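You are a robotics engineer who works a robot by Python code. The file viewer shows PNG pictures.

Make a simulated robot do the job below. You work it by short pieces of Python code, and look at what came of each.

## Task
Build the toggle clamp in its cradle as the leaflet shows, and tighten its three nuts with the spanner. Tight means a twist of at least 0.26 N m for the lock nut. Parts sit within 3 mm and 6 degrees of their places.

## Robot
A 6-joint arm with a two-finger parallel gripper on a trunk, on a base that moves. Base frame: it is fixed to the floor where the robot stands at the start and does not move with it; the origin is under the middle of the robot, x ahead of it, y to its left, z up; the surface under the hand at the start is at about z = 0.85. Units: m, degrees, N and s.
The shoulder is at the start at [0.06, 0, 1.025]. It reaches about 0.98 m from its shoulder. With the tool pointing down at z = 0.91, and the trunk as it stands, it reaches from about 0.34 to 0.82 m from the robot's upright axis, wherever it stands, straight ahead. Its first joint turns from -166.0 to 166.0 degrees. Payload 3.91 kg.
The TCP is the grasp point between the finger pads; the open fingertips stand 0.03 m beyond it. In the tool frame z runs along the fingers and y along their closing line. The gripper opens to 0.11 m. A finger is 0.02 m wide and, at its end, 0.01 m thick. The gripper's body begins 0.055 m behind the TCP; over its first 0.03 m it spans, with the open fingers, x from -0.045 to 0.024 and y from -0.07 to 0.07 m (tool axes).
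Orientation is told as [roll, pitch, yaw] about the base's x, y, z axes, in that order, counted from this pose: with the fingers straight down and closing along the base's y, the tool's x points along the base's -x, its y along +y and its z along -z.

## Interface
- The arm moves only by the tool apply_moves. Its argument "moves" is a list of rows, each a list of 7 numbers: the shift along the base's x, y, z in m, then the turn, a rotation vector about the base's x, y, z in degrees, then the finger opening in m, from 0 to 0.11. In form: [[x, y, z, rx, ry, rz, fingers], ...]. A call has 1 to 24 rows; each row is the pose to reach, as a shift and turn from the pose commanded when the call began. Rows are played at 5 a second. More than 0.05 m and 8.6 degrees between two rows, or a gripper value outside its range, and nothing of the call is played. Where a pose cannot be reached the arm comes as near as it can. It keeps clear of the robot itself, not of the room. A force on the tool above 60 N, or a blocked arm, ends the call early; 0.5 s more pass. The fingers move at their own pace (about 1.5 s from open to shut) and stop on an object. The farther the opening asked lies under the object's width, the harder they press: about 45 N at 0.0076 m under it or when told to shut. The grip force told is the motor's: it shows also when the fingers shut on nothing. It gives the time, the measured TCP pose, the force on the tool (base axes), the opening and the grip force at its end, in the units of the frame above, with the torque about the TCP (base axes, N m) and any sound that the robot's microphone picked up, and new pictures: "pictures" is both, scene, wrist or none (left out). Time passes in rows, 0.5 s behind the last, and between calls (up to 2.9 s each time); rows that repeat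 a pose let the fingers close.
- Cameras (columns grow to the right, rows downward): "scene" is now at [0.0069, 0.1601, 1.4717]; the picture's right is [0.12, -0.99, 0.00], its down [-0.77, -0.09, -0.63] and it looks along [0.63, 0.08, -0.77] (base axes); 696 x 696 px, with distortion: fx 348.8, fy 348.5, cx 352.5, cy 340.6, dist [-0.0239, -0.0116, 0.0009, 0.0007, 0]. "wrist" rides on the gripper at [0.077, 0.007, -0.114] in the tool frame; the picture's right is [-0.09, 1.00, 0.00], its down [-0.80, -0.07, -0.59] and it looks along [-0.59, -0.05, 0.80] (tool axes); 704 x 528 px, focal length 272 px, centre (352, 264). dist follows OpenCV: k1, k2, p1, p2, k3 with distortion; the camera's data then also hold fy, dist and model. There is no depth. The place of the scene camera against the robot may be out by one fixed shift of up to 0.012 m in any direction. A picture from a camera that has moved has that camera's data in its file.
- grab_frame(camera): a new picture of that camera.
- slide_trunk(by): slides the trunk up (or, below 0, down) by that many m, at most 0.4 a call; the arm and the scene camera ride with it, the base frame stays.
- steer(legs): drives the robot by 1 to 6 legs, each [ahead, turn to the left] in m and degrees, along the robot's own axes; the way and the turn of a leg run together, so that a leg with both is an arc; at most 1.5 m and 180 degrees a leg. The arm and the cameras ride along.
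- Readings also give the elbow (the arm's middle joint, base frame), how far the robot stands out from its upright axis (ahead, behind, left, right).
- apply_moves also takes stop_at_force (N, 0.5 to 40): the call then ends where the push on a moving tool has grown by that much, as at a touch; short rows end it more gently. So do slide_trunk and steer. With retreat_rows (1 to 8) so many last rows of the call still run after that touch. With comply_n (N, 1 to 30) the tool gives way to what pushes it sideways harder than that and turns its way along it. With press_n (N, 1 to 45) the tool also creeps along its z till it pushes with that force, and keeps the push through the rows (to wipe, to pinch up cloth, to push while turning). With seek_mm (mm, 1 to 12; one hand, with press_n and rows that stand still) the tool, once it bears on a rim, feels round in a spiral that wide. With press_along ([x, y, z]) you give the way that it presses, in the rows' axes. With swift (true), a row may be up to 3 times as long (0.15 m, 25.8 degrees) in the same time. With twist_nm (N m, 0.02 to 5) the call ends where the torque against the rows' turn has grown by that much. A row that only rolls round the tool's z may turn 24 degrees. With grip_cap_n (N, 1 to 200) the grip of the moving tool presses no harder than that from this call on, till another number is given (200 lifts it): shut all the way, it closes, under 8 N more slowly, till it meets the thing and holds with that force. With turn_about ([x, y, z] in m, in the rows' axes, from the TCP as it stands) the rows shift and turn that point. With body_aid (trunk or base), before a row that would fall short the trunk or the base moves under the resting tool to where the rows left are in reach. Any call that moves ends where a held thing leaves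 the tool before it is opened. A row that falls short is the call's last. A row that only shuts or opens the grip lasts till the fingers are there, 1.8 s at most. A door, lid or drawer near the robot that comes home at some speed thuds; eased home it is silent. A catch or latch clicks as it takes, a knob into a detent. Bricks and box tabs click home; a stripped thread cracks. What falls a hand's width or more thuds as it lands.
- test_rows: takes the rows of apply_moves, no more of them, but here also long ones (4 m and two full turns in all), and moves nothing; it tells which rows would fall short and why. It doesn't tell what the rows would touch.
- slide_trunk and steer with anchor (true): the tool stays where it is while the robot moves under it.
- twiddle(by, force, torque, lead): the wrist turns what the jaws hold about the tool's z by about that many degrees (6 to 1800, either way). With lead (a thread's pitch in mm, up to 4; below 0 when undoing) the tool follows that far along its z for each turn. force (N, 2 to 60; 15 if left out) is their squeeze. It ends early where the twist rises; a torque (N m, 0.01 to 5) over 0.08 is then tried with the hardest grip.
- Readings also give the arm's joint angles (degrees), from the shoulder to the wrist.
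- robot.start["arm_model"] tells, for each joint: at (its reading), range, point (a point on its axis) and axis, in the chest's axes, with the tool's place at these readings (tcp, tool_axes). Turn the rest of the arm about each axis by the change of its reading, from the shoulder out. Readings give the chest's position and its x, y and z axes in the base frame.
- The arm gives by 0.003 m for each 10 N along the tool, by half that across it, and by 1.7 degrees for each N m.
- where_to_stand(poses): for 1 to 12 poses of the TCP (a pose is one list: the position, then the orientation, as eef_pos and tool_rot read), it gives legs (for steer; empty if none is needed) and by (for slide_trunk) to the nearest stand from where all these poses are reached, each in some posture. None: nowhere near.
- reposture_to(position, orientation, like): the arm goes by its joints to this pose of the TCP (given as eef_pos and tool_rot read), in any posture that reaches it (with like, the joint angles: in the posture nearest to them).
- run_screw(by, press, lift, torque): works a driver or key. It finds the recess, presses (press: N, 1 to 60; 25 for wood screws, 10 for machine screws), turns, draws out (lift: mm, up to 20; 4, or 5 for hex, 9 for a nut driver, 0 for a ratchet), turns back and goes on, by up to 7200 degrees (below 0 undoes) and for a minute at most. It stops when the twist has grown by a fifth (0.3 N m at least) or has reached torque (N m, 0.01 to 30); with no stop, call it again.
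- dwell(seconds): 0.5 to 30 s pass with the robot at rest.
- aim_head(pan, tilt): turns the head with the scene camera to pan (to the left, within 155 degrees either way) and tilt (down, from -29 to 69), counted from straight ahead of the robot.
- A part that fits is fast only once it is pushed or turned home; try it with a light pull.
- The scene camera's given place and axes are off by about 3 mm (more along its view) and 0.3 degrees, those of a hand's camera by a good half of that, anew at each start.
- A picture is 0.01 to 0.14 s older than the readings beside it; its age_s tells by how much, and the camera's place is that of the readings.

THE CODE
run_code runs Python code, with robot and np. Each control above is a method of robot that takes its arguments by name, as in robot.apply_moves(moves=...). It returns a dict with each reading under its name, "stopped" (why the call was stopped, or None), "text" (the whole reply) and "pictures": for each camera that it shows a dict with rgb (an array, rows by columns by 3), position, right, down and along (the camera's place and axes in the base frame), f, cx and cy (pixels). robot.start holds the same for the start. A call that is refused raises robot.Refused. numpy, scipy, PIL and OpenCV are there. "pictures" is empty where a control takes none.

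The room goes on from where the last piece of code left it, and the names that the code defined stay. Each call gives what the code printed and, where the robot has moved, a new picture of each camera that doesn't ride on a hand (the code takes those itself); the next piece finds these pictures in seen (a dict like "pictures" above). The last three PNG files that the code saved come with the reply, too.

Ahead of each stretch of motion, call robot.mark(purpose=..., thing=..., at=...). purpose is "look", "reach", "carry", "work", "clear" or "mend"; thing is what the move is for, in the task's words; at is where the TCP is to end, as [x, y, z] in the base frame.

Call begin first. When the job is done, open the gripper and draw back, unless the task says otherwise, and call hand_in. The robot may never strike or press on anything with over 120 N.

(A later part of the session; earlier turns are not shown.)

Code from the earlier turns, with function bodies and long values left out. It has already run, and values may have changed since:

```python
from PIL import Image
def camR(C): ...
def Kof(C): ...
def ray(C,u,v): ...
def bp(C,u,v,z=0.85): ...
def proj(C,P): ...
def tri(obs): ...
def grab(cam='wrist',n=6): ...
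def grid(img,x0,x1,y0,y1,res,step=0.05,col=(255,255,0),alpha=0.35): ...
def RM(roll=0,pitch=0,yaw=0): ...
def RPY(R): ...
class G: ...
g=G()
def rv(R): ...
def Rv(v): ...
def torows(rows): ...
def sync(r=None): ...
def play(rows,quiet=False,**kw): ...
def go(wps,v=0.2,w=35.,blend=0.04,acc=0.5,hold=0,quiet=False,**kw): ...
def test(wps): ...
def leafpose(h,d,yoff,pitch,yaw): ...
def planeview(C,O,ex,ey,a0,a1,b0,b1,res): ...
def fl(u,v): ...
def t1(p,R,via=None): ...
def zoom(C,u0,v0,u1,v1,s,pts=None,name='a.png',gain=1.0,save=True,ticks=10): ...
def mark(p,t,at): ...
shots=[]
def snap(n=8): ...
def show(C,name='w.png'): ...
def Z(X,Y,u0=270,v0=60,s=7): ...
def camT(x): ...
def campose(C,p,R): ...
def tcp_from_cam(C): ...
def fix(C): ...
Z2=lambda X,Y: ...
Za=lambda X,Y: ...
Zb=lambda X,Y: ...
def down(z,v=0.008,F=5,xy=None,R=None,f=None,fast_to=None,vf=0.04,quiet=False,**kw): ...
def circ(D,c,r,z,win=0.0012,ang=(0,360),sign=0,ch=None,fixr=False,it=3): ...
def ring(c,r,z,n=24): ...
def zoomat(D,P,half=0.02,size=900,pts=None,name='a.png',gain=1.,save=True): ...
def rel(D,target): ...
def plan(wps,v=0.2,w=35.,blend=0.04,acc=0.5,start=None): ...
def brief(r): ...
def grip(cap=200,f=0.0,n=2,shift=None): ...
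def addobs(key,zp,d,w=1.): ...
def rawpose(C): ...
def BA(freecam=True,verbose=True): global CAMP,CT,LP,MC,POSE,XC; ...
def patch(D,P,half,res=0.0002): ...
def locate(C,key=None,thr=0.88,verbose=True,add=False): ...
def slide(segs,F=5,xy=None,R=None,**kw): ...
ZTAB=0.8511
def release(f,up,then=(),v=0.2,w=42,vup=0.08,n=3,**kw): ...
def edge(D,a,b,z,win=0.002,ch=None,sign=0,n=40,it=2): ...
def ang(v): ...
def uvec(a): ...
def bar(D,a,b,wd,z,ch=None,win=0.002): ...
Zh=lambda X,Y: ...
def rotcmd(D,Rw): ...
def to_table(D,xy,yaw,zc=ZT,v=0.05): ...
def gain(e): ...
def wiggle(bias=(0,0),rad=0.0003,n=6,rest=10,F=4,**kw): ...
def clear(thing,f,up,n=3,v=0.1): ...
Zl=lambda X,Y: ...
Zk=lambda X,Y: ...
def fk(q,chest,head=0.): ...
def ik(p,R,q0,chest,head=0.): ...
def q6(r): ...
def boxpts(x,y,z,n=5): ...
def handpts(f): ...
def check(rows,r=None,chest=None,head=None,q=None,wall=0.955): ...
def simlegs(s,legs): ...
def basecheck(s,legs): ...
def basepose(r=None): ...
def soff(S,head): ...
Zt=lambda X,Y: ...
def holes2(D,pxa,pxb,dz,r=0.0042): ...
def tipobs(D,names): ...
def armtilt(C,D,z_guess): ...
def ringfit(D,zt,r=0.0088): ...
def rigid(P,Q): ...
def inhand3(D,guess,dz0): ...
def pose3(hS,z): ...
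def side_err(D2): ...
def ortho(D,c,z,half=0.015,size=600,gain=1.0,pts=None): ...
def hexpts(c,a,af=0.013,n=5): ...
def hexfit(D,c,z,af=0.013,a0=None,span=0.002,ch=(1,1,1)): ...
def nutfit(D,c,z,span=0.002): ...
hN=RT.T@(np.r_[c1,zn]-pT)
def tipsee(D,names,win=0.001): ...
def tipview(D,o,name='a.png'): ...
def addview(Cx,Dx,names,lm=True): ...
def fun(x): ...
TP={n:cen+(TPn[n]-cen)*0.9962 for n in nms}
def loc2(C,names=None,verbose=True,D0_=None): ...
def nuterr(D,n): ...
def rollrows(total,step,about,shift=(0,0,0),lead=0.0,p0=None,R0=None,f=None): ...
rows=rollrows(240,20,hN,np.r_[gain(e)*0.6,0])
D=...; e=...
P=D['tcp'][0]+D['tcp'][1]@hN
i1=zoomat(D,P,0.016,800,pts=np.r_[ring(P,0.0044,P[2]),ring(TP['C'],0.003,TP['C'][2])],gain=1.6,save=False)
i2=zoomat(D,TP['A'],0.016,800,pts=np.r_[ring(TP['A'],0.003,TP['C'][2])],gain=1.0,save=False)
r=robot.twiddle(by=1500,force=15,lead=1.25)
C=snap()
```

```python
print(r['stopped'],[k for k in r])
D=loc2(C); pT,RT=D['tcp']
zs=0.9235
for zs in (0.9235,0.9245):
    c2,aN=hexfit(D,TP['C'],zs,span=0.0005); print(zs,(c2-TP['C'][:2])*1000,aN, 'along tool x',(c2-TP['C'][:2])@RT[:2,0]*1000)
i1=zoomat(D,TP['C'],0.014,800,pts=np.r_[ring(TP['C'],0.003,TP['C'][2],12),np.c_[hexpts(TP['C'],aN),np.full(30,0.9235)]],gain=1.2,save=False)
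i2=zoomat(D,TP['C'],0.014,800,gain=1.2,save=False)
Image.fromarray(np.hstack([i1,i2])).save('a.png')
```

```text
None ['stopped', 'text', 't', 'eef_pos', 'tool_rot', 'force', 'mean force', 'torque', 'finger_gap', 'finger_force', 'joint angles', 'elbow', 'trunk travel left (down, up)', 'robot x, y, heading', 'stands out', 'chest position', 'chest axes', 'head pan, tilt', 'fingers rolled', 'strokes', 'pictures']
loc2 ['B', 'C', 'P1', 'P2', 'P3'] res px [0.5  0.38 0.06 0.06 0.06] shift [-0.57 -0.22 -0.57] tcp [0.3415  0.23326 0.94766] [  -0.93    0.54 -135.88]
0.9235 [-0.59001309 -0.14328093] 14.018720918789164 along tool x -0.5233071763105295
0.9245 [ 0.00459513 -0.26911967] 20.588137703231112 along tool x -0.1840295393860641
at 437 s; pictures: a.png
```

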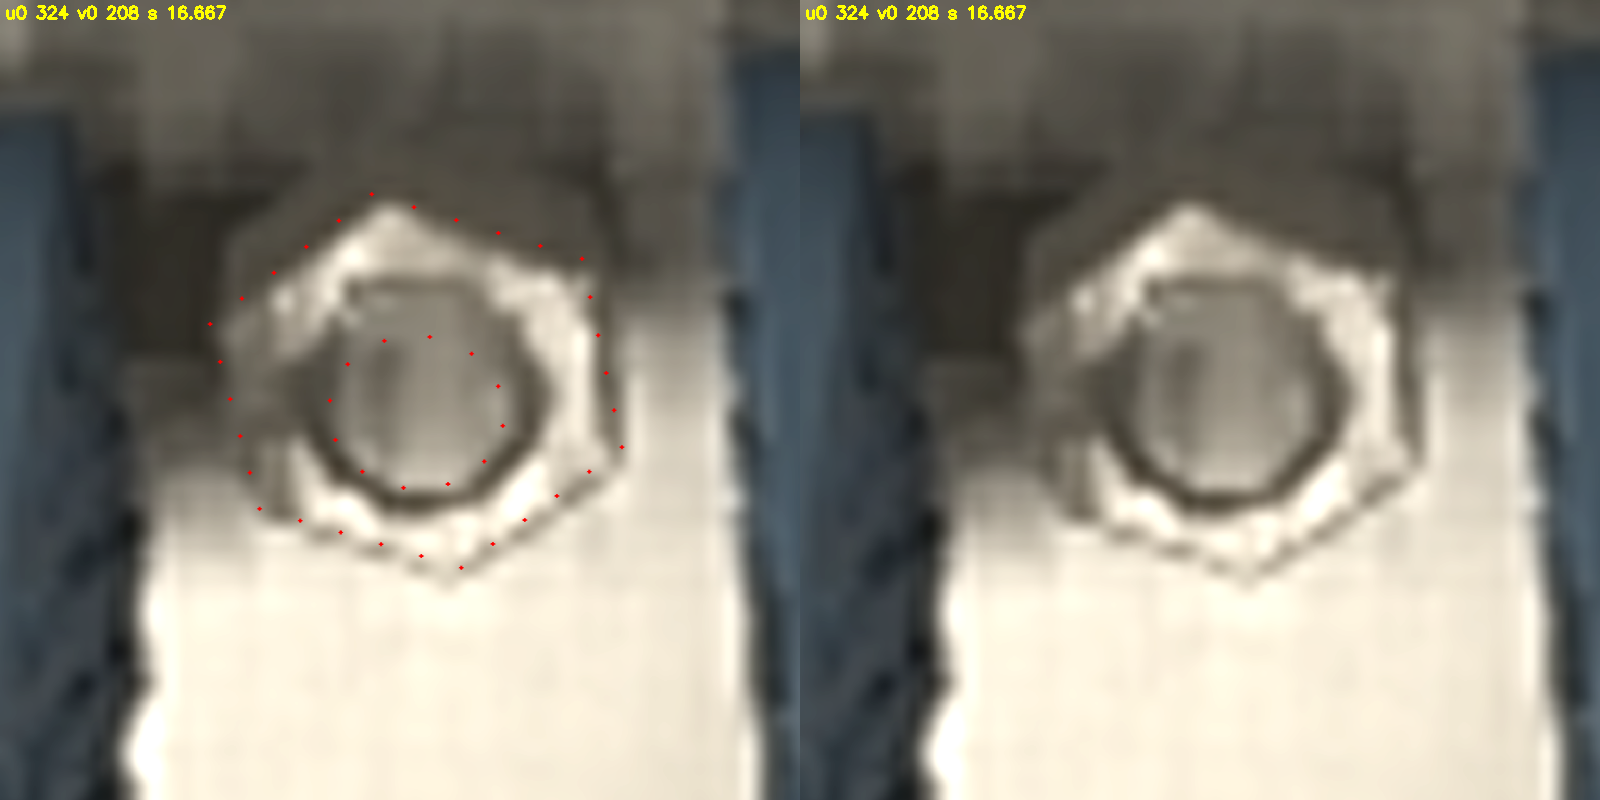

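```python
def backroll(total,R1,p1,f):
    """open hand rolls back by total while easing to pose p1, R1 (R1 given before the roll)"""
    n=int(np.ceil(total/23.5)); d=rv(R1@g.R.T); out=[]
    s=np.arange(1,n+1)/n
    for k in s: out.append((g.p+(p1-g.p)*k,Rv(d*k)@g.R@Rv([0,0,-total*k]),f))
    return out
Rv0=rotcmd(D,RM(0,0,RPY(RT)[2])); p1=g.p+np.r_[gain(TP['C'][:2]-pT[:2]),0.0007]
rows=backroll(300,Rv0,p1,0.021)
mark('work','nut',p1)
try:
    r=play(rows+[rows[-1]]); print(r['joint angles'])
    C=snap(); D=loc2(C); pT,RT=D['tcp']; print('axis err',(TP['C'][:2]-pT[:2])*1000)
    zoomat(D,TP['C'],0.014,800,pts=np.r_[ring(TP['C'],0.003,TP['C'][2],12),np.c_[hexpts(TP['C'],RPY(RT)[2]+90),np.full(30,0.9235)]],gain=1.2)
except robot.Refused as ex: print('refused',ex)
```

```text
t 440.5 pos [0.3416, 0.2345, 0.9475] rot [-0.1, -0.2, 164.0] F [0.1, -0.9, -0.1] T [0.01, 0.04, 0.03] gap 0.0208 gf 0.0 stop 
[-19.1, -8.1, 0.0, 144.2, 0.3, 44.0, -145.7]
loc2 ['A', 'B', 'C'] res px [0.24 0.03 0.23] shift [-0.67  0.67  0.05] tcp [0.34136 0.2341  0.94754] [-1.4000e-01 -1.8000e-01  1.6403e+02]
axis err [0.3978932  0.12334998]
at 440 s; pictures: scene, a.png
```

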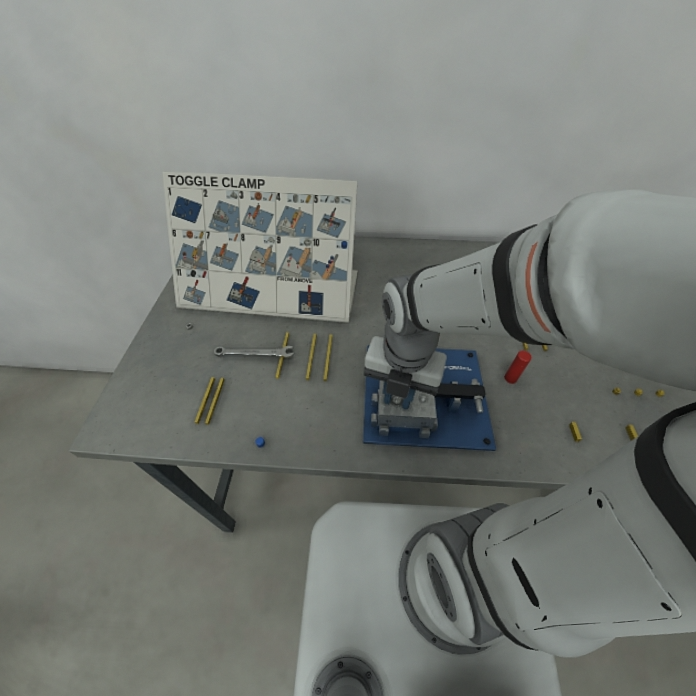

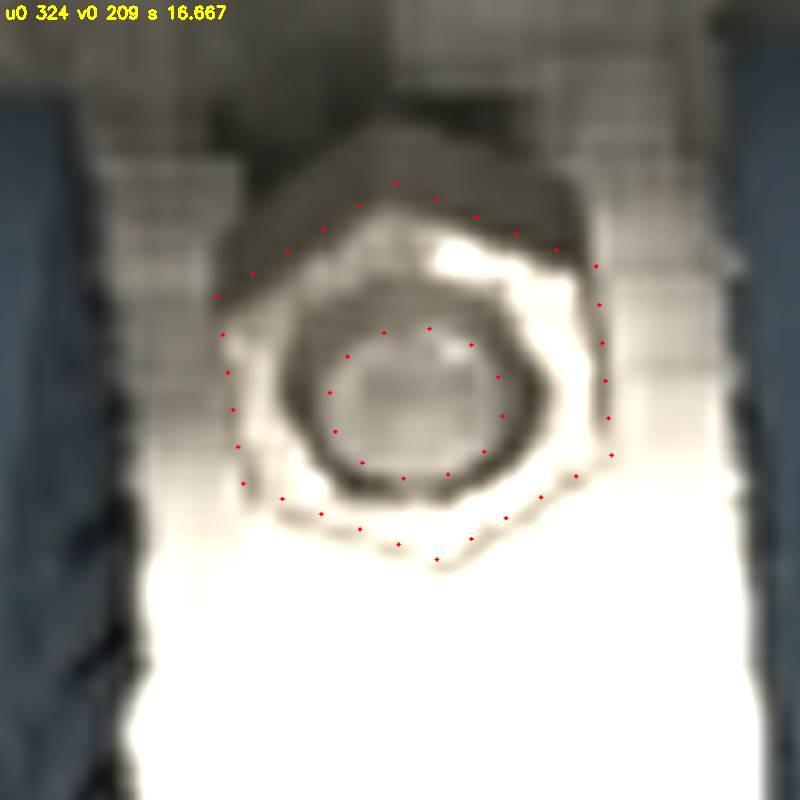

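```python
r=grip(10,0.0,3)
y0=r['joint angles'][-1]
rows=rollrows(310,14,np.zeros(3),lead=0.0010)
r=play(rows,twist_nm=0.08); print('turned',r['joint angles'][-1]-y0); print(r['text'][-300:])
C=snap(); D=loc2(C); pT,RT=D['tcp']; print('axis err',(TP['C'][:2]-pT[:2])*1000)
zoomat(D,TP['C'],0.014,800,pts=np.r_[ring(TP['C'],0.003,TP['C'][2],12),np.c_[hexpts(TP['C'],RPY(RT)[2]+90),np.full(30,0.9235)]],gain=1.2)
```

```text
t 442.4 pos [0.3423, 0.2333, 0.9473] rot [-0.1, -0.1, 164.2] F [0.1, 0.0, 0.0] T [0.04, 0.03, 0.08] gap 0.013 gf 12.2 stop 
    mean force: [0.08, -0.02, -0.04]
t 447.6 pos [0.3427, 0.2353, 0.9474] rot [-0.1, -0.1, -146.1] F [-0.5, 2.9, -0.5] T [0.11, 0.01, 0.0] gap 0.0141 gf 12.0 stop 
turned 310.3
of: [0.0, -330.0]
trunk travel left (down, up): [-0.417, 0.193]
robot x, y, heading: [0.0353, 0.1519, -0.6]
stands out: [0.406, 0.26, 0.263, 0.263]
chest position: [0.0299, 0.1497, 0.9919]
chest axes: [[0.9999, -0.0101, 0.0], [0.0101, 0.9999, -0.0004], [0.0, 0.0004, 1.0]]
head pan, tilt: [3.1, 49.9]
loc2 ['A', 'B', 'C', 'P1', 'P2'] res px [1.78 0.44 0.21 0.05 0.08] shift [-0.84 -1.16  0.13] tcp [0.34227 0.23444 0.94758] [-1.6000e-01 -2.0000e-02 -1.4588e+02]
axis err [-0.50919993 -0.2151534 ]
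at 448 s; pictures: scene, a.png
```

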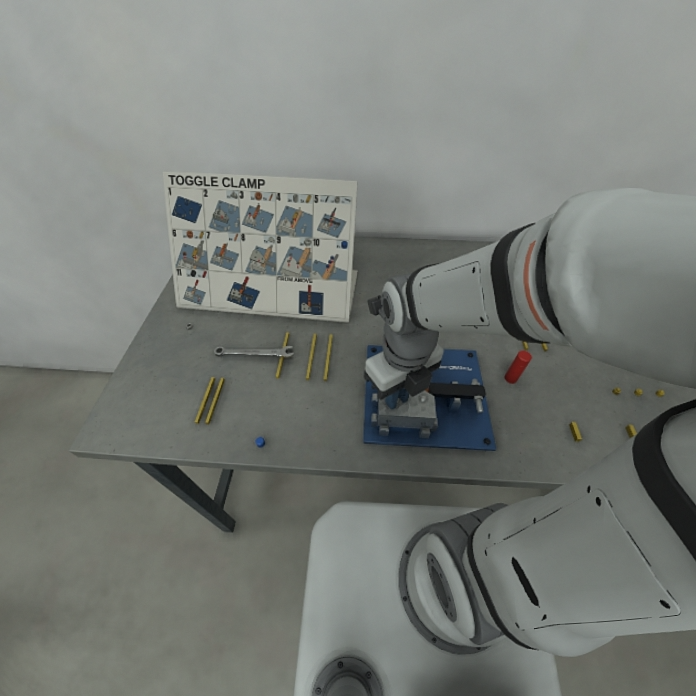

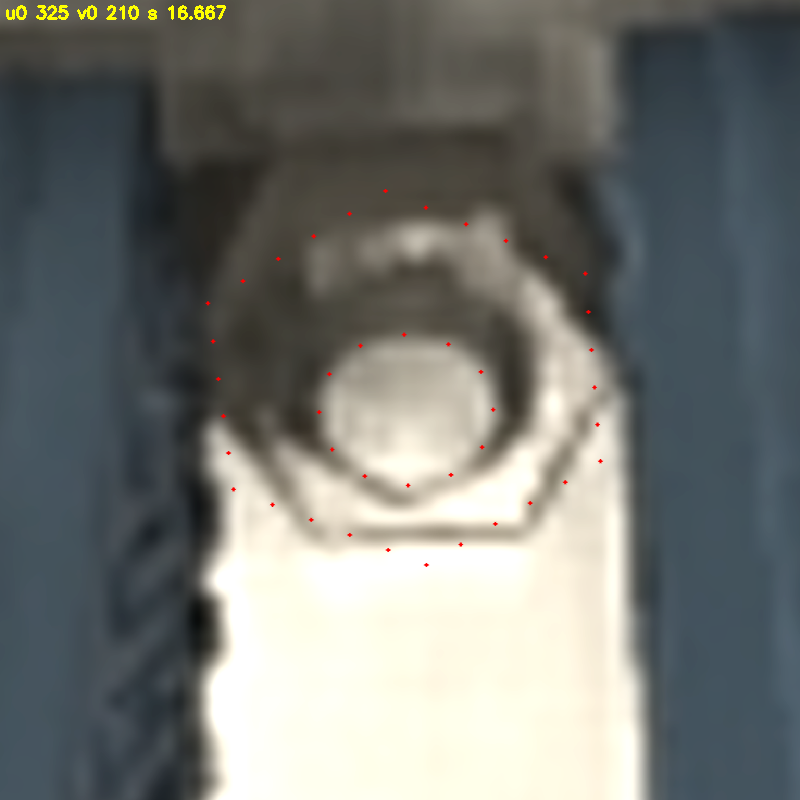

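```python
def bestviews(P,n=3):
    out=[]
    for i,c in enumerate(shots):
        if 'read' not in c: continue
        Dx=fix(c); d=np.array(P)-Dx['position']; z=d@Dx['along']
        if z<0.05: continue
        u,v=proj(Dx,P)[0]
        if 12<u<692 and 12<v<290 and not(250<u<450 and v>200): out.append((np.linalg.norm(d)**2/z/max(-d[2]/np.linalg.norm(d),0.1),i))
    return [i for _,i in sorted(out)[:n]]
ims=[]
for P in ([0.686,0.154,0.857],[0.552,0.694,0.857]):
    ids=bestviews(P); print(ids); row=[ortho(fix(shots[i]),P,P[2],0.02,500) for i in ids]
    row+=[np.zeros((500,500,3),np.uint8)]*(3-len(row)); ims.append(np.hstack(row))
Image.fromarray(np.vstack(ims)).save('a.png')
```

```text
[31]
[37]
at 448 s; pictures: a.png
```

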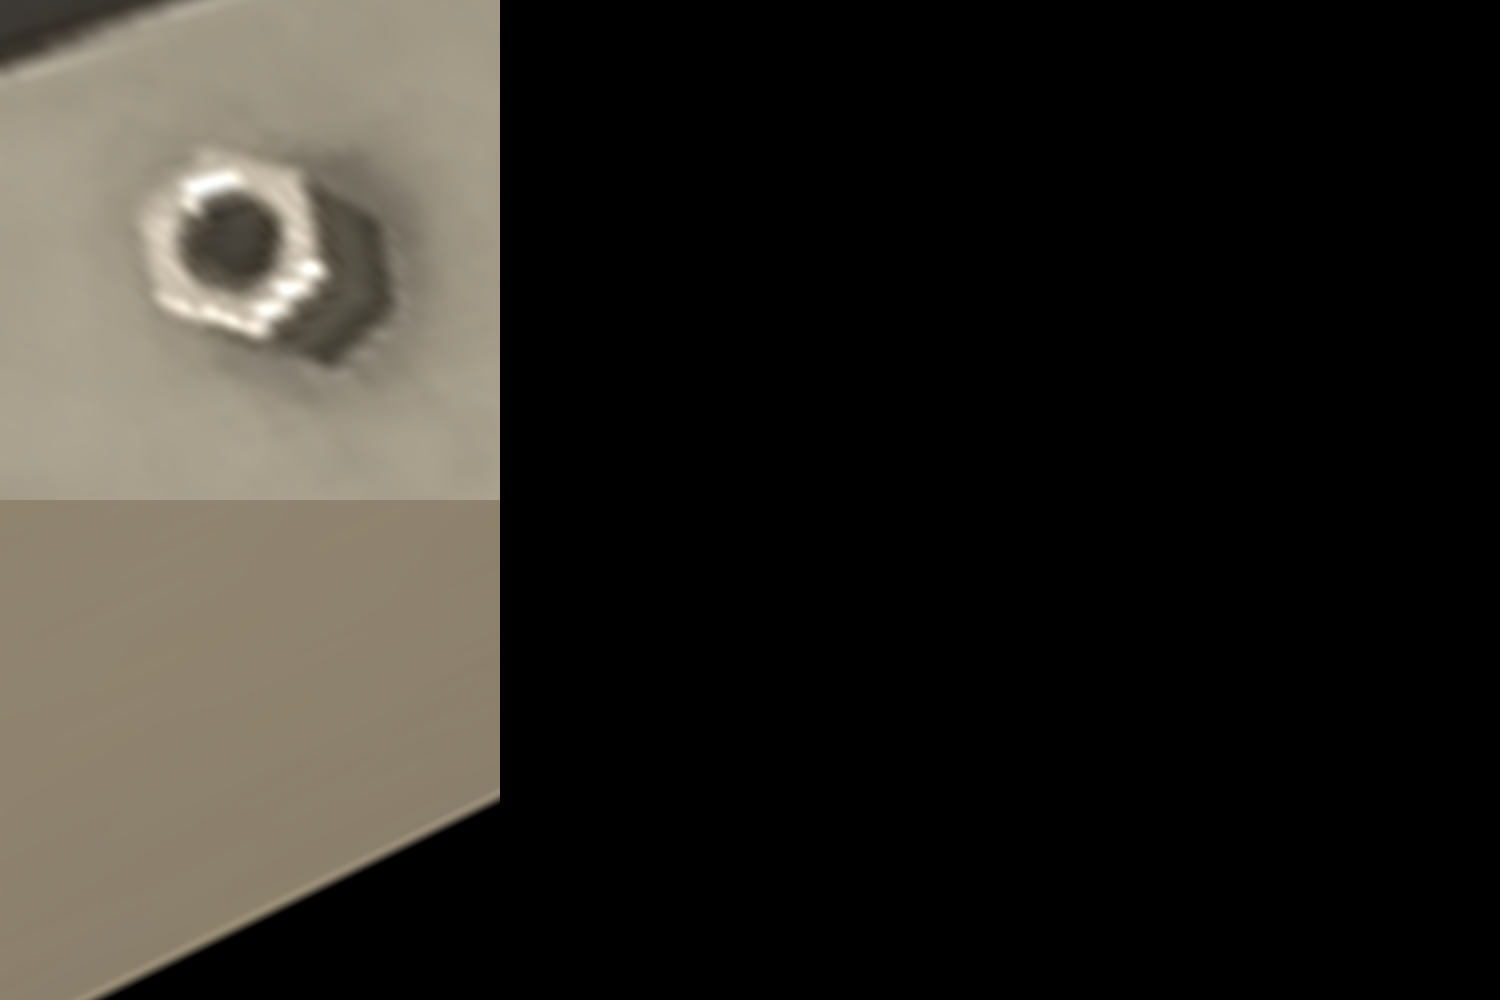

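```python
mark('clear','nut',g.p+[0,0,0.04]); p=g.p.copy()
r=play([(p,g.R,0.026)]*1+plan([(p+[0,0,0.035],None,None)],v=0.1,start=(p,g.R,0.026),acc=0.3),quiet=True,grip_cap_n=200)
Cn1=snap(); show(Cn1,'w0.png')
n2=np.array([0.6866,0.1554])
path=[([0.50,0.195,0.985],RM(0,0,-75),0.03),([n2[0]-0.03,n2[1]+0.005,0.96],RM(0,0,5),None),([*n2,0.912],RM(0,0,13),None)]
rows=plan(path,v=[0.2,0.2,0.15],w=100); check(rows)
mark('reach','nut',[*n2,0.912])
try: r=play(rows+[rows[-1]])
except robot.Refused as ex:
    print('refused',ex); r=go(path,v=[0.2,0.2,0.15],w=41,hold=1)
print(r['joint angles'])
sync(); C=snap(); D=fix(C); show(C)
```

```text
{'-ikerr': (-0.0, 12), 'elbow': (87.283, 12), '-elbow': (-140.004, 0), 'upper': (0.39, 12), 'wall': (0.209, 12), 'fore': (0.118, 12), 'wrist': (0.113, 10), 'fing': (0.122, 7), 'body': (0.084, 10), 'z body': (0.117, 12), 'cam': (0.152, 12), 'z cam': (0.162, 12)} q [ -1.  36.  87.  -0.  56. -12.]
refused row 2 steps farther than a row can; nothing moved
t 455.1 pos [0.6872, 0.1544, 0.9117] rot [0.0, 0.1, 12.5] F [-0.2, 0.6, -0.8] T [0.0, 0.02, -0.02] gap 0.0304 gf 0.1 stop 
[-1.2, 36.4, 0.0, 87.5, -0.1, 56.2, -12.0]
at 455 s; pictures: scene, w0.png, w.png
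```

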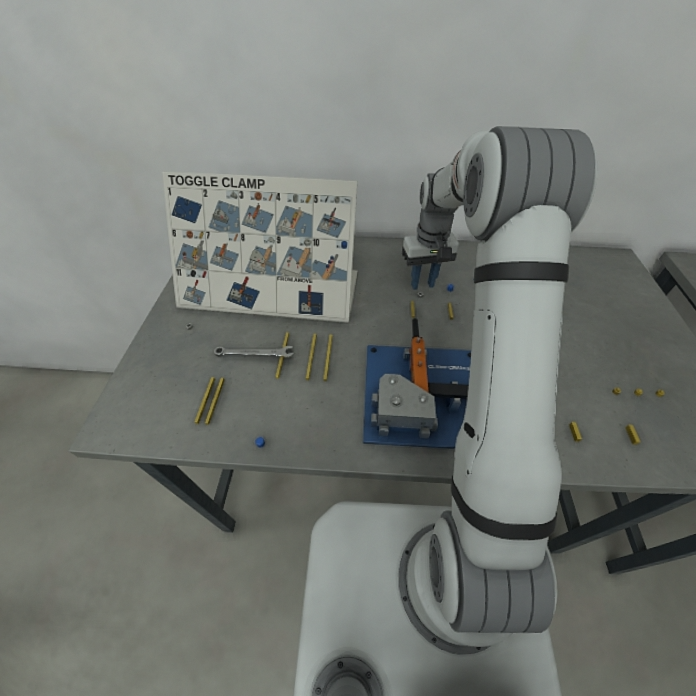

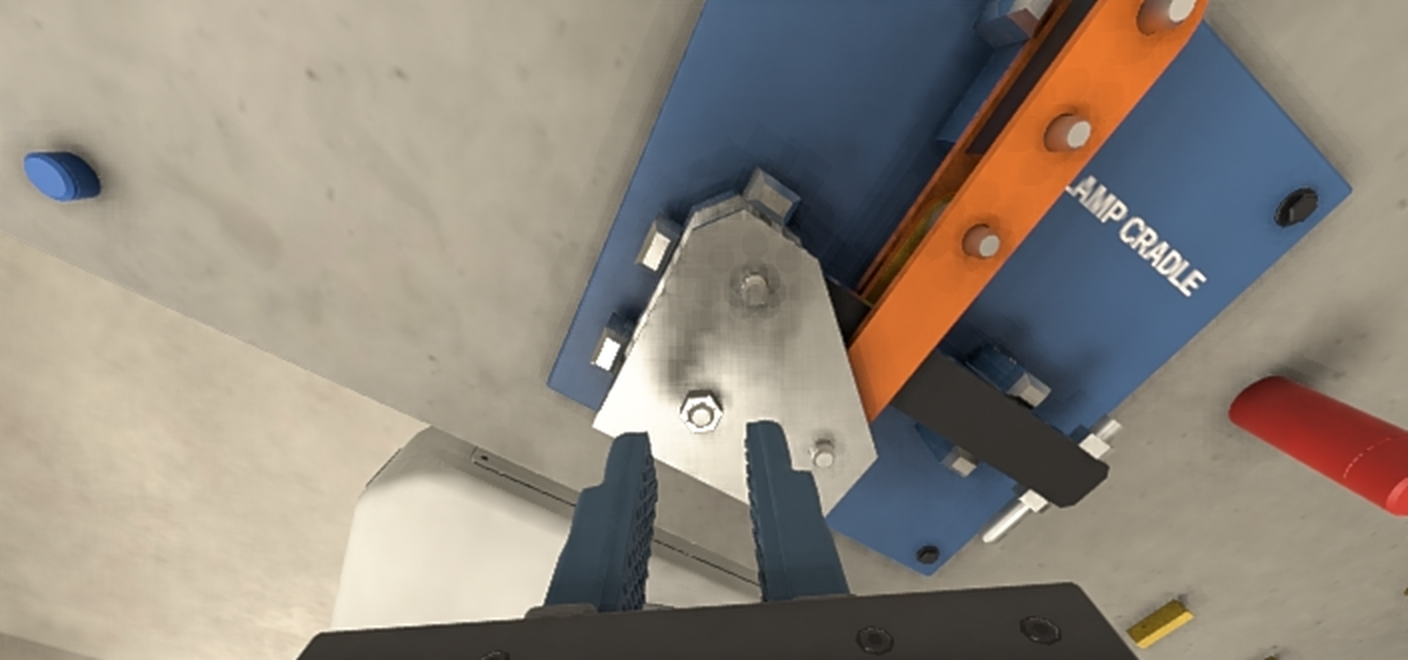

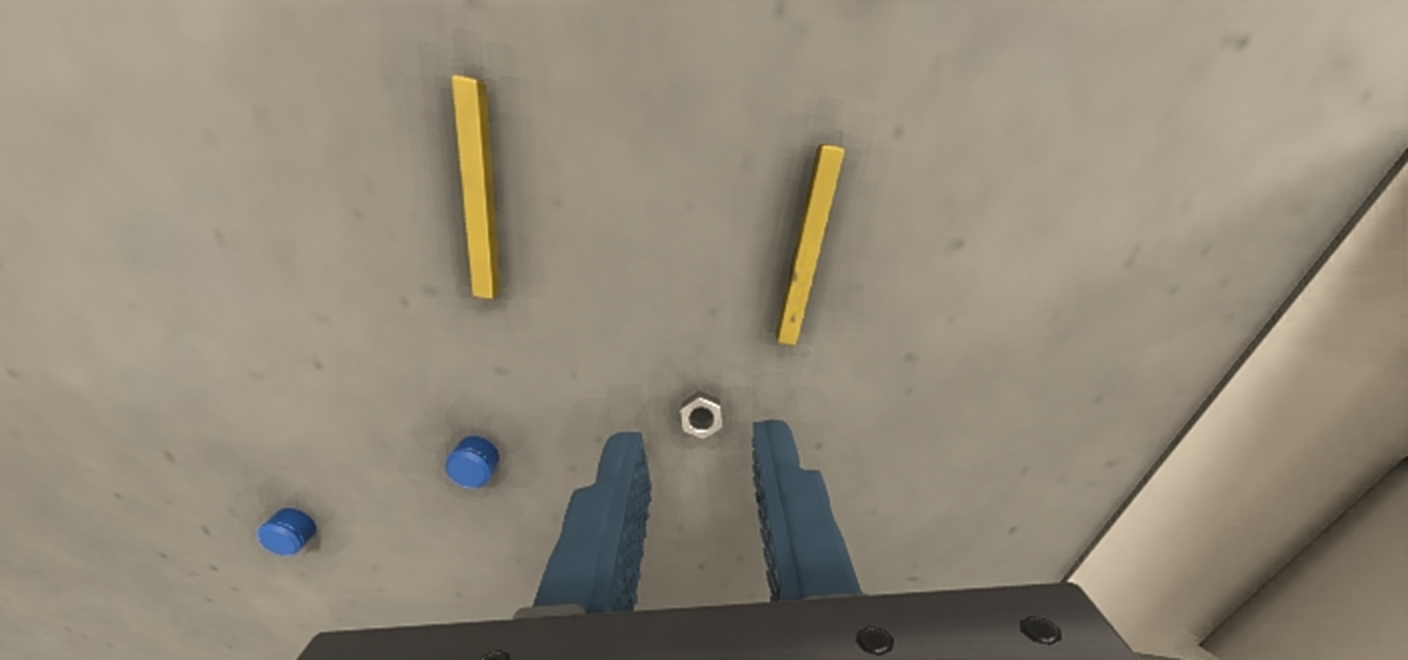

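```python
Dcaps=D; TIP2=0.0289; HN=0.0066
def nut_down(D,px):
    zn=ZTAB+HN; c1,r_,c2,aN=nutfit(D,bp(D,*px,zn),zn); print(c1,r_,c2,aN)
    yN=RPY(D['tcp'][1])[2]; yN+=((aN-90-yN+30)%60)-30; print('yaw',yN)
    mark('reach','nut',[*c1,0.880])
    r=to_table(D,c1,yN,zc=0.8800)
    C=snap(); D=fix(C); pT,RT=D['tcp']
    zn=pT[2]-TIP2+HN; c1,r_,c2,aN=nutfit(D,c1,zn); h=RT.T@(np.r_[c1,zn]-pT); print('in tool',h*1000,r_,(c2-c1)*1000,((aN-90-RPY(RT)[2]+30)%60)-30)
    zoomat(D,[*c1,zn],0.03,700,pts=np.c_[hexpts(c2,aN),np.full(30,zn)])
    return D,c1,h
D,c1,h=nut_down(D,(351,209))
```

```text
[0.68665943 0.1546972 ] 0.004157842792697148 [0.68650562 0.15470493] 42.05264919097668
yaw 12.052649190976684
t 458.1 pos [0.6868, 0.1544, 0.8802] rot [0.1, 0.1, 12.5] F [0.1, 0.0, 0.5] T [0.03, -0.02, 0.0] gap 0.0304 gf 0.1 stop stopped in row 6: the force on the tool changed by as much as was aske
in tool [ 0.48671266  0.05851605 22.30099831] 0.004182274999784004 [-0.15726336  0.0860296 ] -0.24556045878959054
at 458 s; pictures: scene, a.png
```

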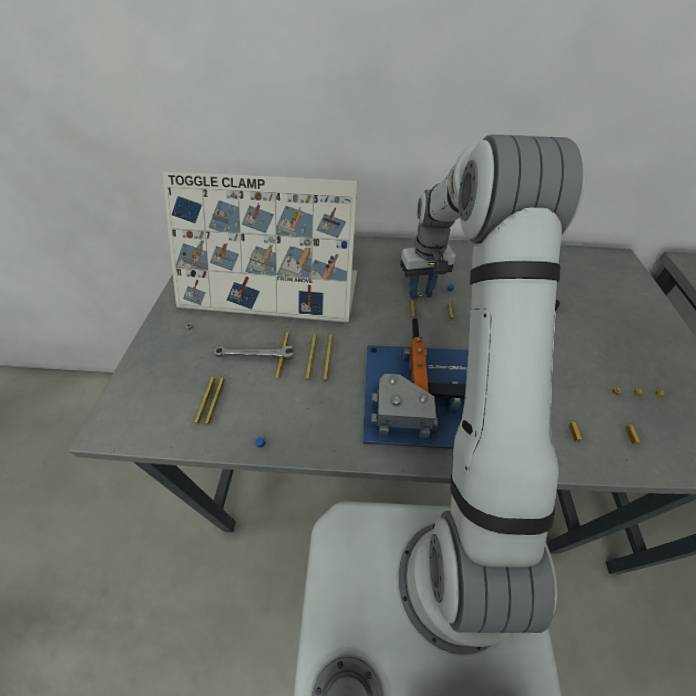

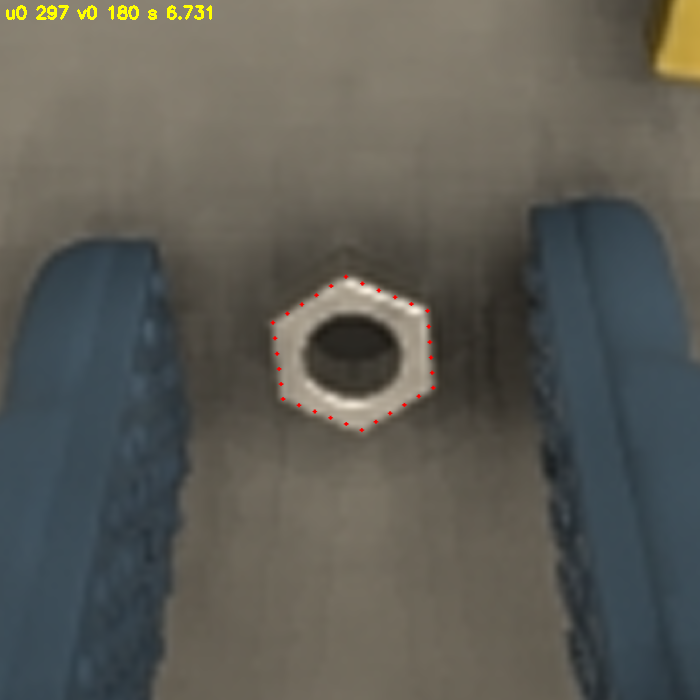

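```python
def nut_grip(D,c1,h):
    pT,RT=D['tcp']; zc0=pT[2]
    r=grip(200,0.005,2,np.array([0,0,0.0009]))
    assert 0.010<r['finger_gap']<0.0142
    C=snap(); D=fix(C); pT,RT=D['tcp']; dzN=TIP2-HN+pT[2]-zc0; zn=pT[2]-dzN
    c1,r_,c2,aN=nutfit(D,c1,zn); hN=RT.T@(np.r_[c1,zn]-pT); print('in tool',hN*1000,r_,((aN-90-RPY(RT)[2]+30)%60)-30)
    return hN,hN+[0,0,HN]
hN,hB=nut_grip(D,c1,h)
Rt=RM(0,0,110); tg=TP['B']-Rt@hB+[0,0,0.006]
mark('carry','nut',[tg[0],tg[1],0.952])
r=go([(g.p+[-0.02,0,0.07],RM(0,0,25),None),([0.56,0.165,0.98],RM(0,0,55),None),([tg[0]+0.025,tg[1],0.98],Rt,None),(tg,None,None)],v=[0.15,0.2,0.2,0.07],w=41,hold=2); print(r['joint angles'])
C=snap(); D=loc2(C,['A','C','P1','P2','P3']); e,dzz=nuterr(D,'B'); show(C)
```

```text
t 459.1 pos [0.6879, 0.1556, 0.8818] rot [0.1, 0.1, 12.5] F [-0.7, -0.5, -0.6] T [0.03, -0.02, -0.01] gap 0.0119 gf 33.6 stop 
in tool [ 0.19188162  0.05835034 23.29385039] 0.00421104491509672 -1.6533344801336654
t 463.1 pos [0.3479, 0.1887, 0.9595] rot [-0.1, -0.2, 109.7] F [0.3, 1.0, 0.3] T [-0.02, 0.02, -0.01] gap 0.0119 gf 34.1 stop 
    mean force: [0.06, 0.18, -0.38]
[-9.5, -10.4, 0.0, 143.7, 0.1, 46.7, -100.9]
loc2 ['A', 'C', 'P1', 'P2', 'P3'] res px [0.29 0.41 0.1  0.09 0.05] shift [-0.5  -0.2   0.77] tcp [0.348   0.18929 0.96092] [-8.0000e-02 -1.2000e-01  1.0983e+02]
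err [ 0.9 -1.1] bottom above tip 5.66
at 463 s; pictures: scene, w.png
```

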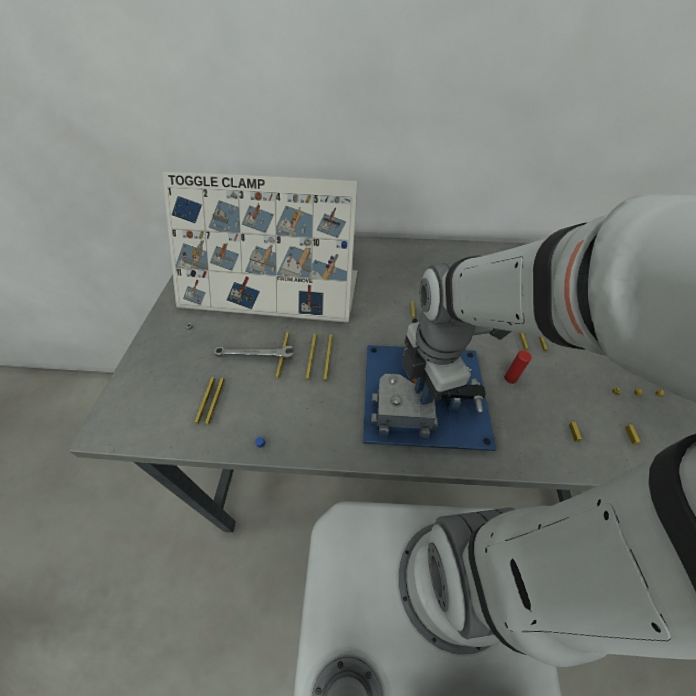

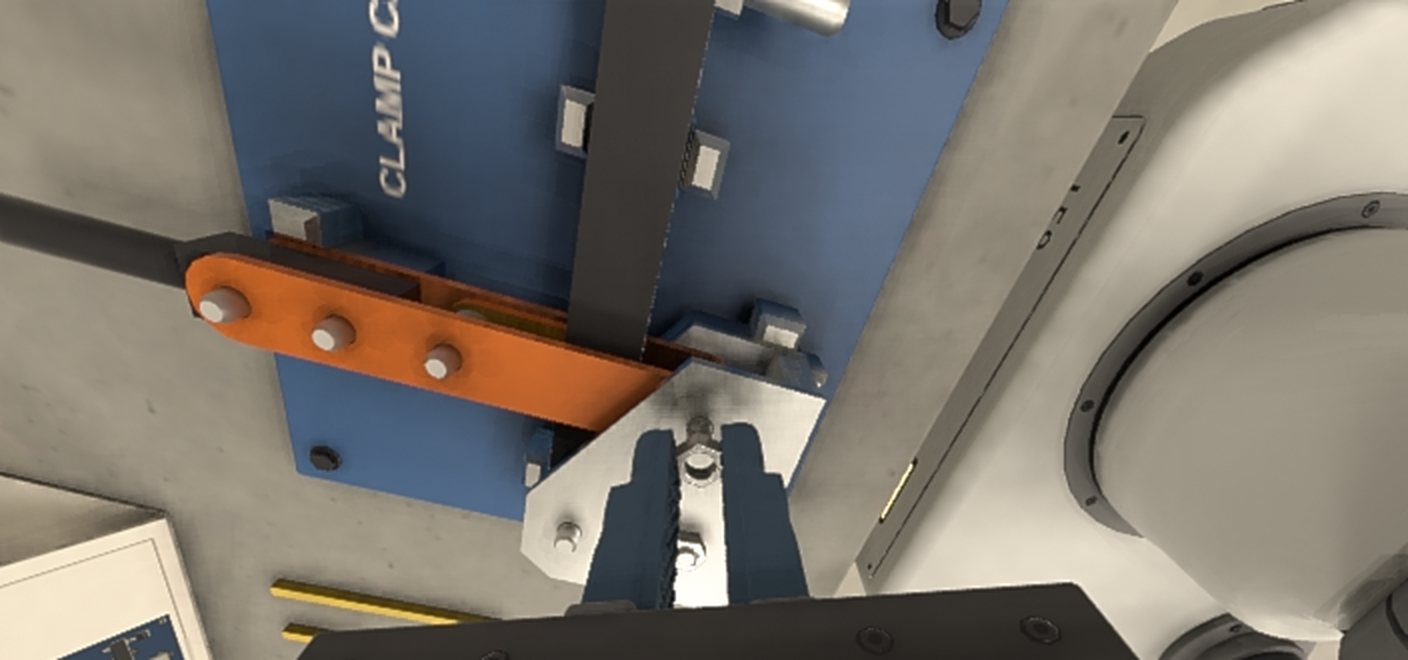

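```python
xy=g.p[:2]+gain(e)*[1,0.75]
r=play([(np.r_[xy,g.p[2]-0.002],g.R,g.f)],quiet=True)
r=slide([(g.p[2]-0.011,0.006)],F=4)
C=snap(); D=loc2(C,['A','C','P1','P2','P3']); e,dzz=nuterr(D,'B')
P=D['tcp'][0]+D['tcp'][1]@hN
zoomat(D,P,0.016,800,pts=np.r_[ring(P,0.0042,P[2]),ring(TP['B'],0.003,TP['B'][2])],gain=1.3)
```

```text
t 465.8 pos [0.348, 0.1874, 0.9504] rot [-0.1, -0.2, 109.6] F [-0.7, 0.1, -0.3] T [0.0, -0.01, 0.0] gap 0.0119 gf 34.0 stop stopped in row 9: the force on the tool changed by as much as was aske
loc2 ['A', 'P1', 'P2', 'P3'] res px [0.14 0.15 0.08 0.09] shift [-0.32 -0.16  0.58] tcp [0.34836 0.18827 0.95181] [-7.0000e-02 -1.2000e-01  1.0973e+02]
err [ 0.55 -0.08] bottom above tip -3.45
at 466 s; pictures: scene, a.png
```

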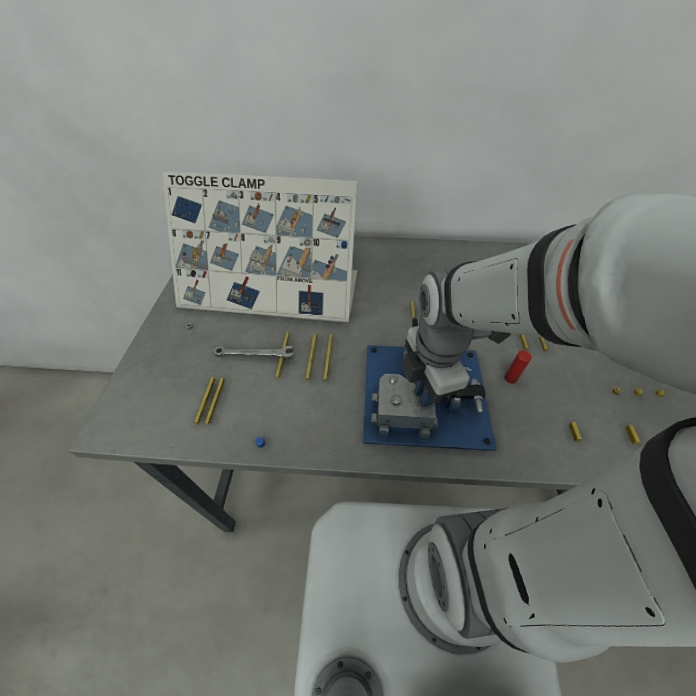

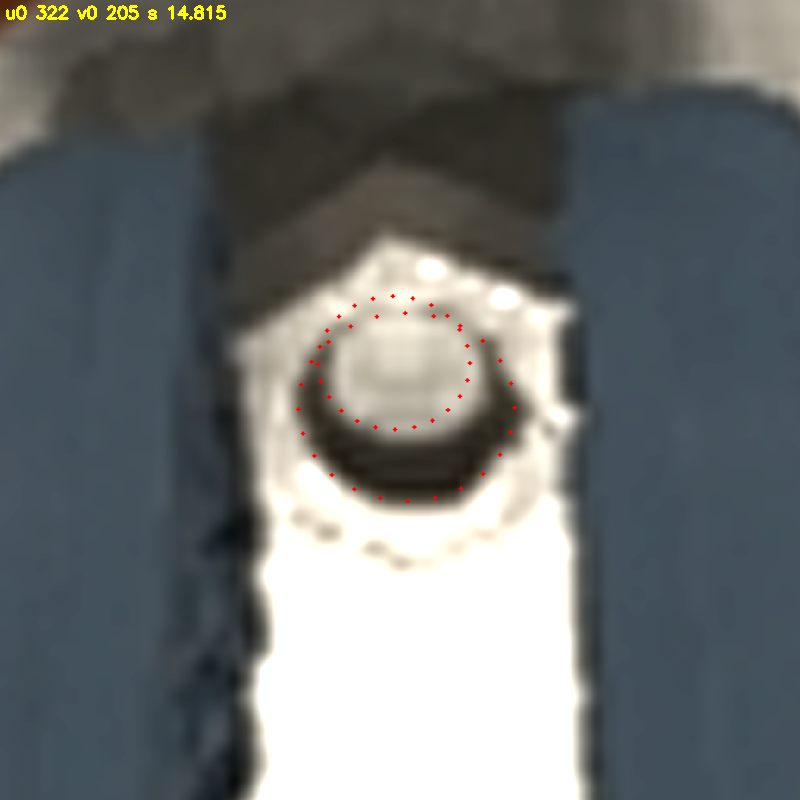

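```python
def nut_top(n,names):
    """height of the nut's top from its offset against the stud's axis"""
    C=snap(); D=loc2(C,names,verbose=False); pT,RT=D['tcp']
    ztop=pT[2]-hN[2]; a0=(RPY(RT)[2]+90)%60
    c2,a=hexfit(D,TP[n],ztop,a0=a0,span=0.0003); d=(np.r_[c2,ztop]-D['position']); t=d[:2]/-d[2]
    dz=((c2-TP[n][:2])@t)/(t@t); print('tcp',pT.round(4),'axis err',((TP[n][:2]-pT[:2])*1000).round(2),'top',round(ztop+dz,4),'hex turn',round(((a-a0+30)%60)-30,1))
    return D
def fwd(total,lead=0.0011,step=23.5,**kw):
    j0=g.last['joint angles'][-1]; r=play(rollrows(total,step,np.zeros(3),lead=lead),quiet=True,**kw)
    print('  turned %.0f z %.4f F %s T %s gap %.4f gf %.0f'%(r['joint angles'][-1]-j0,r['eef_pos'][2],r['force'],r['torque'],r['finger_gap'],r['finger_force']),r['stopped'] and r['stopped'][:60]); return r
def back(total=300,shift=(0,0,0),f=0.009):
    rows=backroll(total,g.R,g.p+np.array(shift),0.021)
    return play([(g.p,g.R,0.021)]+rows+[(rows[-1][0],rows[-1][1],f)],quiet=True)
mark('work','nut',g.p-[0,0,0.004])
r=play(rollrows(260,21.7,hN,np.r_[gain(e)*0.5,0]),press_n=3,twist_nm=0.15); print(r['joint angles'])
D=nut_top('B',['A','C','P1','P2','P3'])
if not r['stopped']:
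    for i in range(2):
        back(300,[0,0,0.0008 if i==0 else 0]); r=fwd(300,twist_nm=0.12)
        D=nut_top('B',['A','C','P1','P2','P3'])
        if r['stopped']: break
zoomat(D,TP['B'],0.014,800,pts=np.r_[ring(TP['B'],0.003,TP['B'][2],12),np.c_[hexpts(TP['B'],RPY(D['tcp'][1])[2]+90),np.full(30,0.9236)]],gain=1.3)
```

```text
t 469.3 pos [0.3484, 0.1889, 0.9503] rot [-0.4, -0.1, -150.6] F [-0.7, -0.9, 4.4] T [-0.05, -0.03, 0.09] gap 0.0119 gf 34.0 stop 
[-9.0, -9.0, 0.0, 144.4, 0.3, 44.7, 158.7]
tcp [0.3483 0.188  0.9507] axis err [0.59 0.05] top 0.9279 hex turn -3.2
  turned 300 z 0.9486 F [0.7, 0.0, 0.0] T [-0.02, -0.01, 0.09] gap 0.0123 gf 18 None
tcp [0.3482 0.1879 0.9495] axis err [0.69 0.11] top 0.9279 hex turn 5.8
  turned 300 z 0.9494 F [-1.5, -1.4, 0.1] T [-0.09, -0.01, 0.08] gap 0.0123 gf 22 None
tcp [0.348  0.1879 0.9495] axis err [0.95 0.2 ] top 0.9267 hex turn 0.5
at 486 s; pictures: scene, a.png
```

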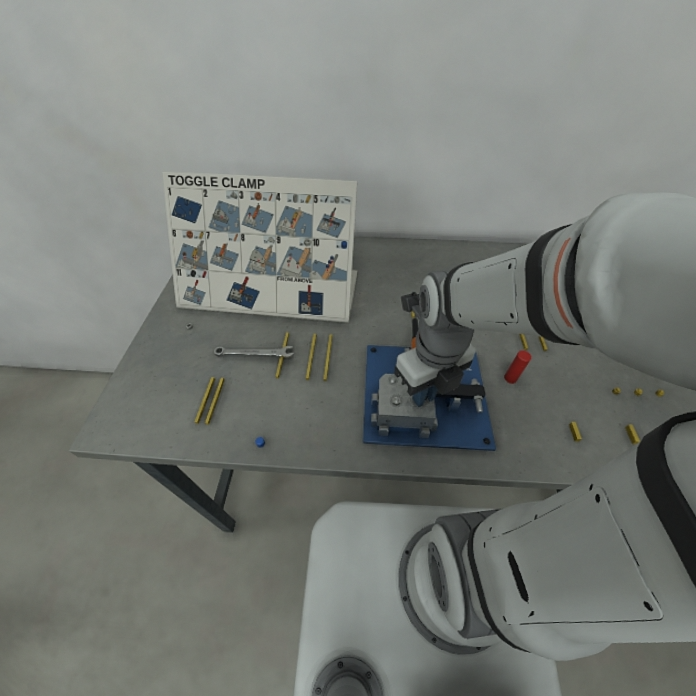

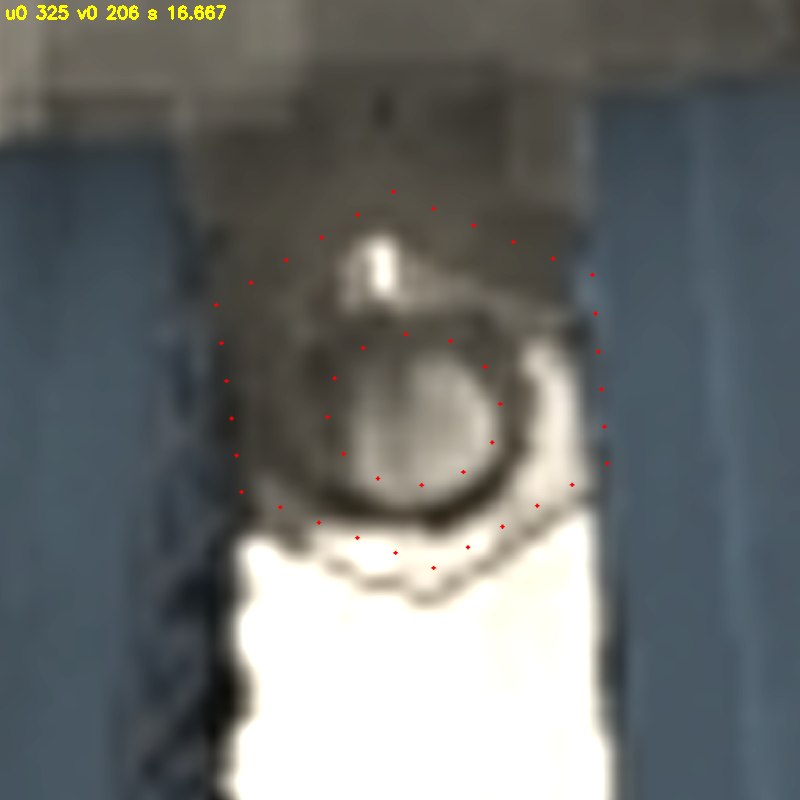

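```python
def nut_view(n,names):
    C=snap(); D=loc2(C,names,verbose=False); pT,RT=D['tcp']
    c,rr,q=circ(D,TP[n],0.003,TP[n][2],win=0.0012,ch=(1,1,1),sign=-1,fixr=True); print('tcp',pT.round(4),'tip off',((c-TP[n][:2])*1000).round(2),'axis err',((c-pT[:2])*1000).round(2))
    a=RPY(RT)[2]+90
    i1=zoomat(D,TP[n],0.014,800,pts=np.r_[ring(c,0.003,TP[n][2],12),np.c_[hexpts(c,a),np.full(30,0.9236)]],gain=1.4,save=False); i2=zoomat(D,TP[n],0.014,800,gain=1.4,save=False)
    Image.fromarray(np.hstack([i1,i2])).save('a.png'); return D
back(300,[0.0001,0,-0.0003]); r=fwd(300,twist_nm=0.14)
D=nut_view('B',['A','C','P1','P2','P3'])
```

```text
turned 300 z 0.9481 F [0.8, 0.3, 4.9] T [-0.01, 0.0, 0.09] gap 0.0126 gf 22 None
tcp [0.3479 0.1876 0.9491] tip off [-0.68 -0.29] axis err [0.3  0.15]
at 493 s; pictures: scene, a.png
```

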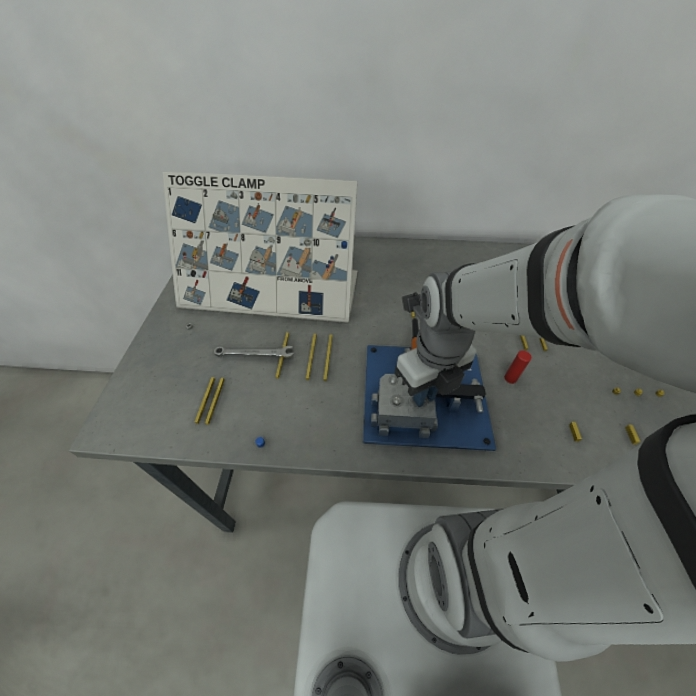

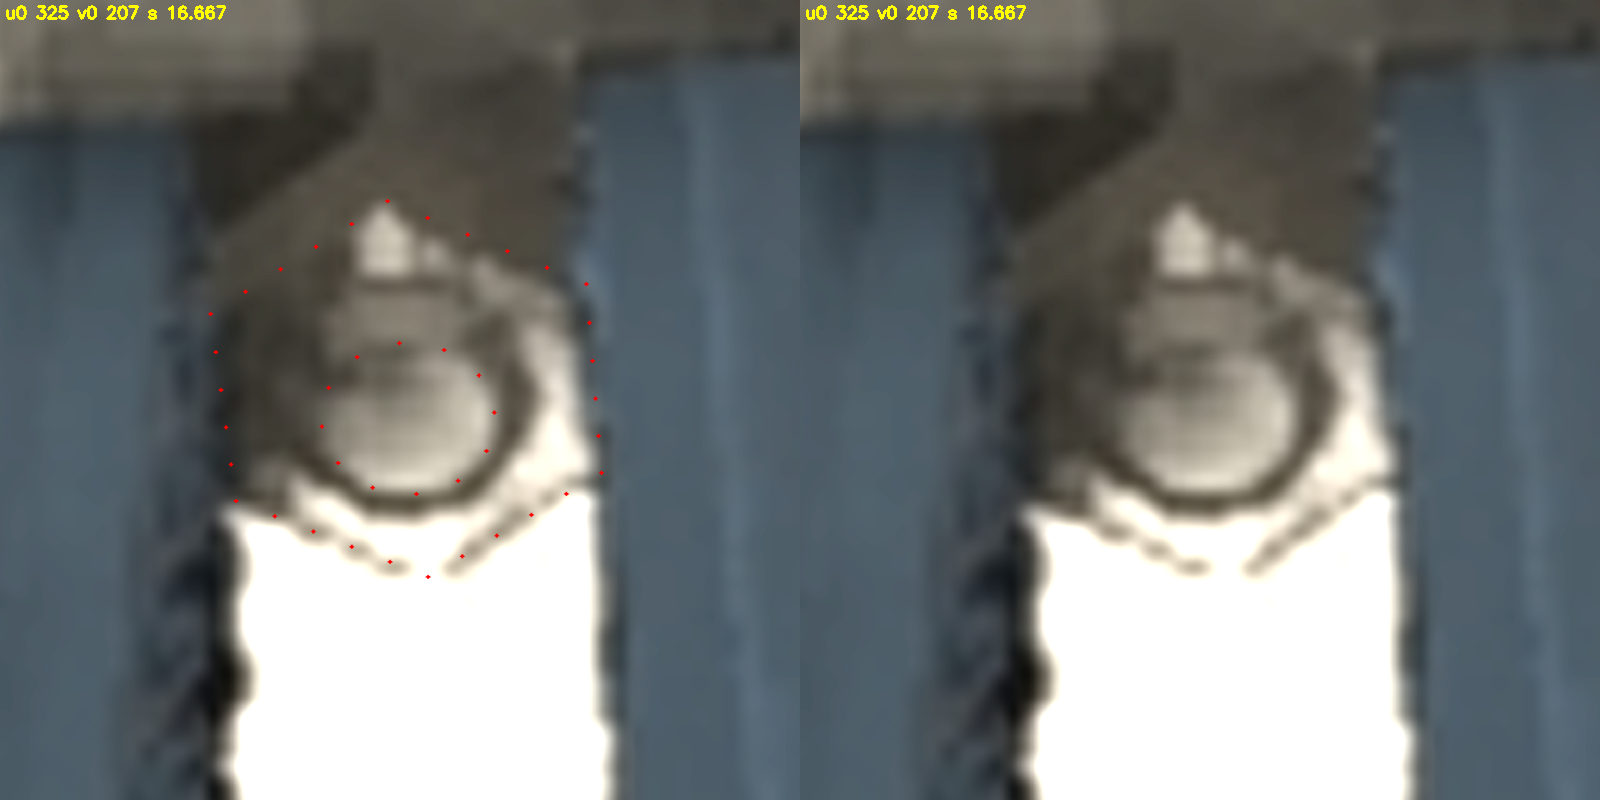

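```python
back(180,[0,0,0.0010]); r=fwd(184,step=10,lead=0.001,twist_nm=0.14)
D=nut_view('B',['A','C','P1','P2','P3'])
```

```text
turned 185 z 0.9489 F [-3.5, -0.3, 1.1] T [-0.09, 0.05, 0.08] gap 0.0126 gf 22 None
tcp [0.3479 0.1878 0.9483] tip off [-0.33 -0.03] axis err [0.72 0.25]
at 502 s; pictures: scene, a.png
```

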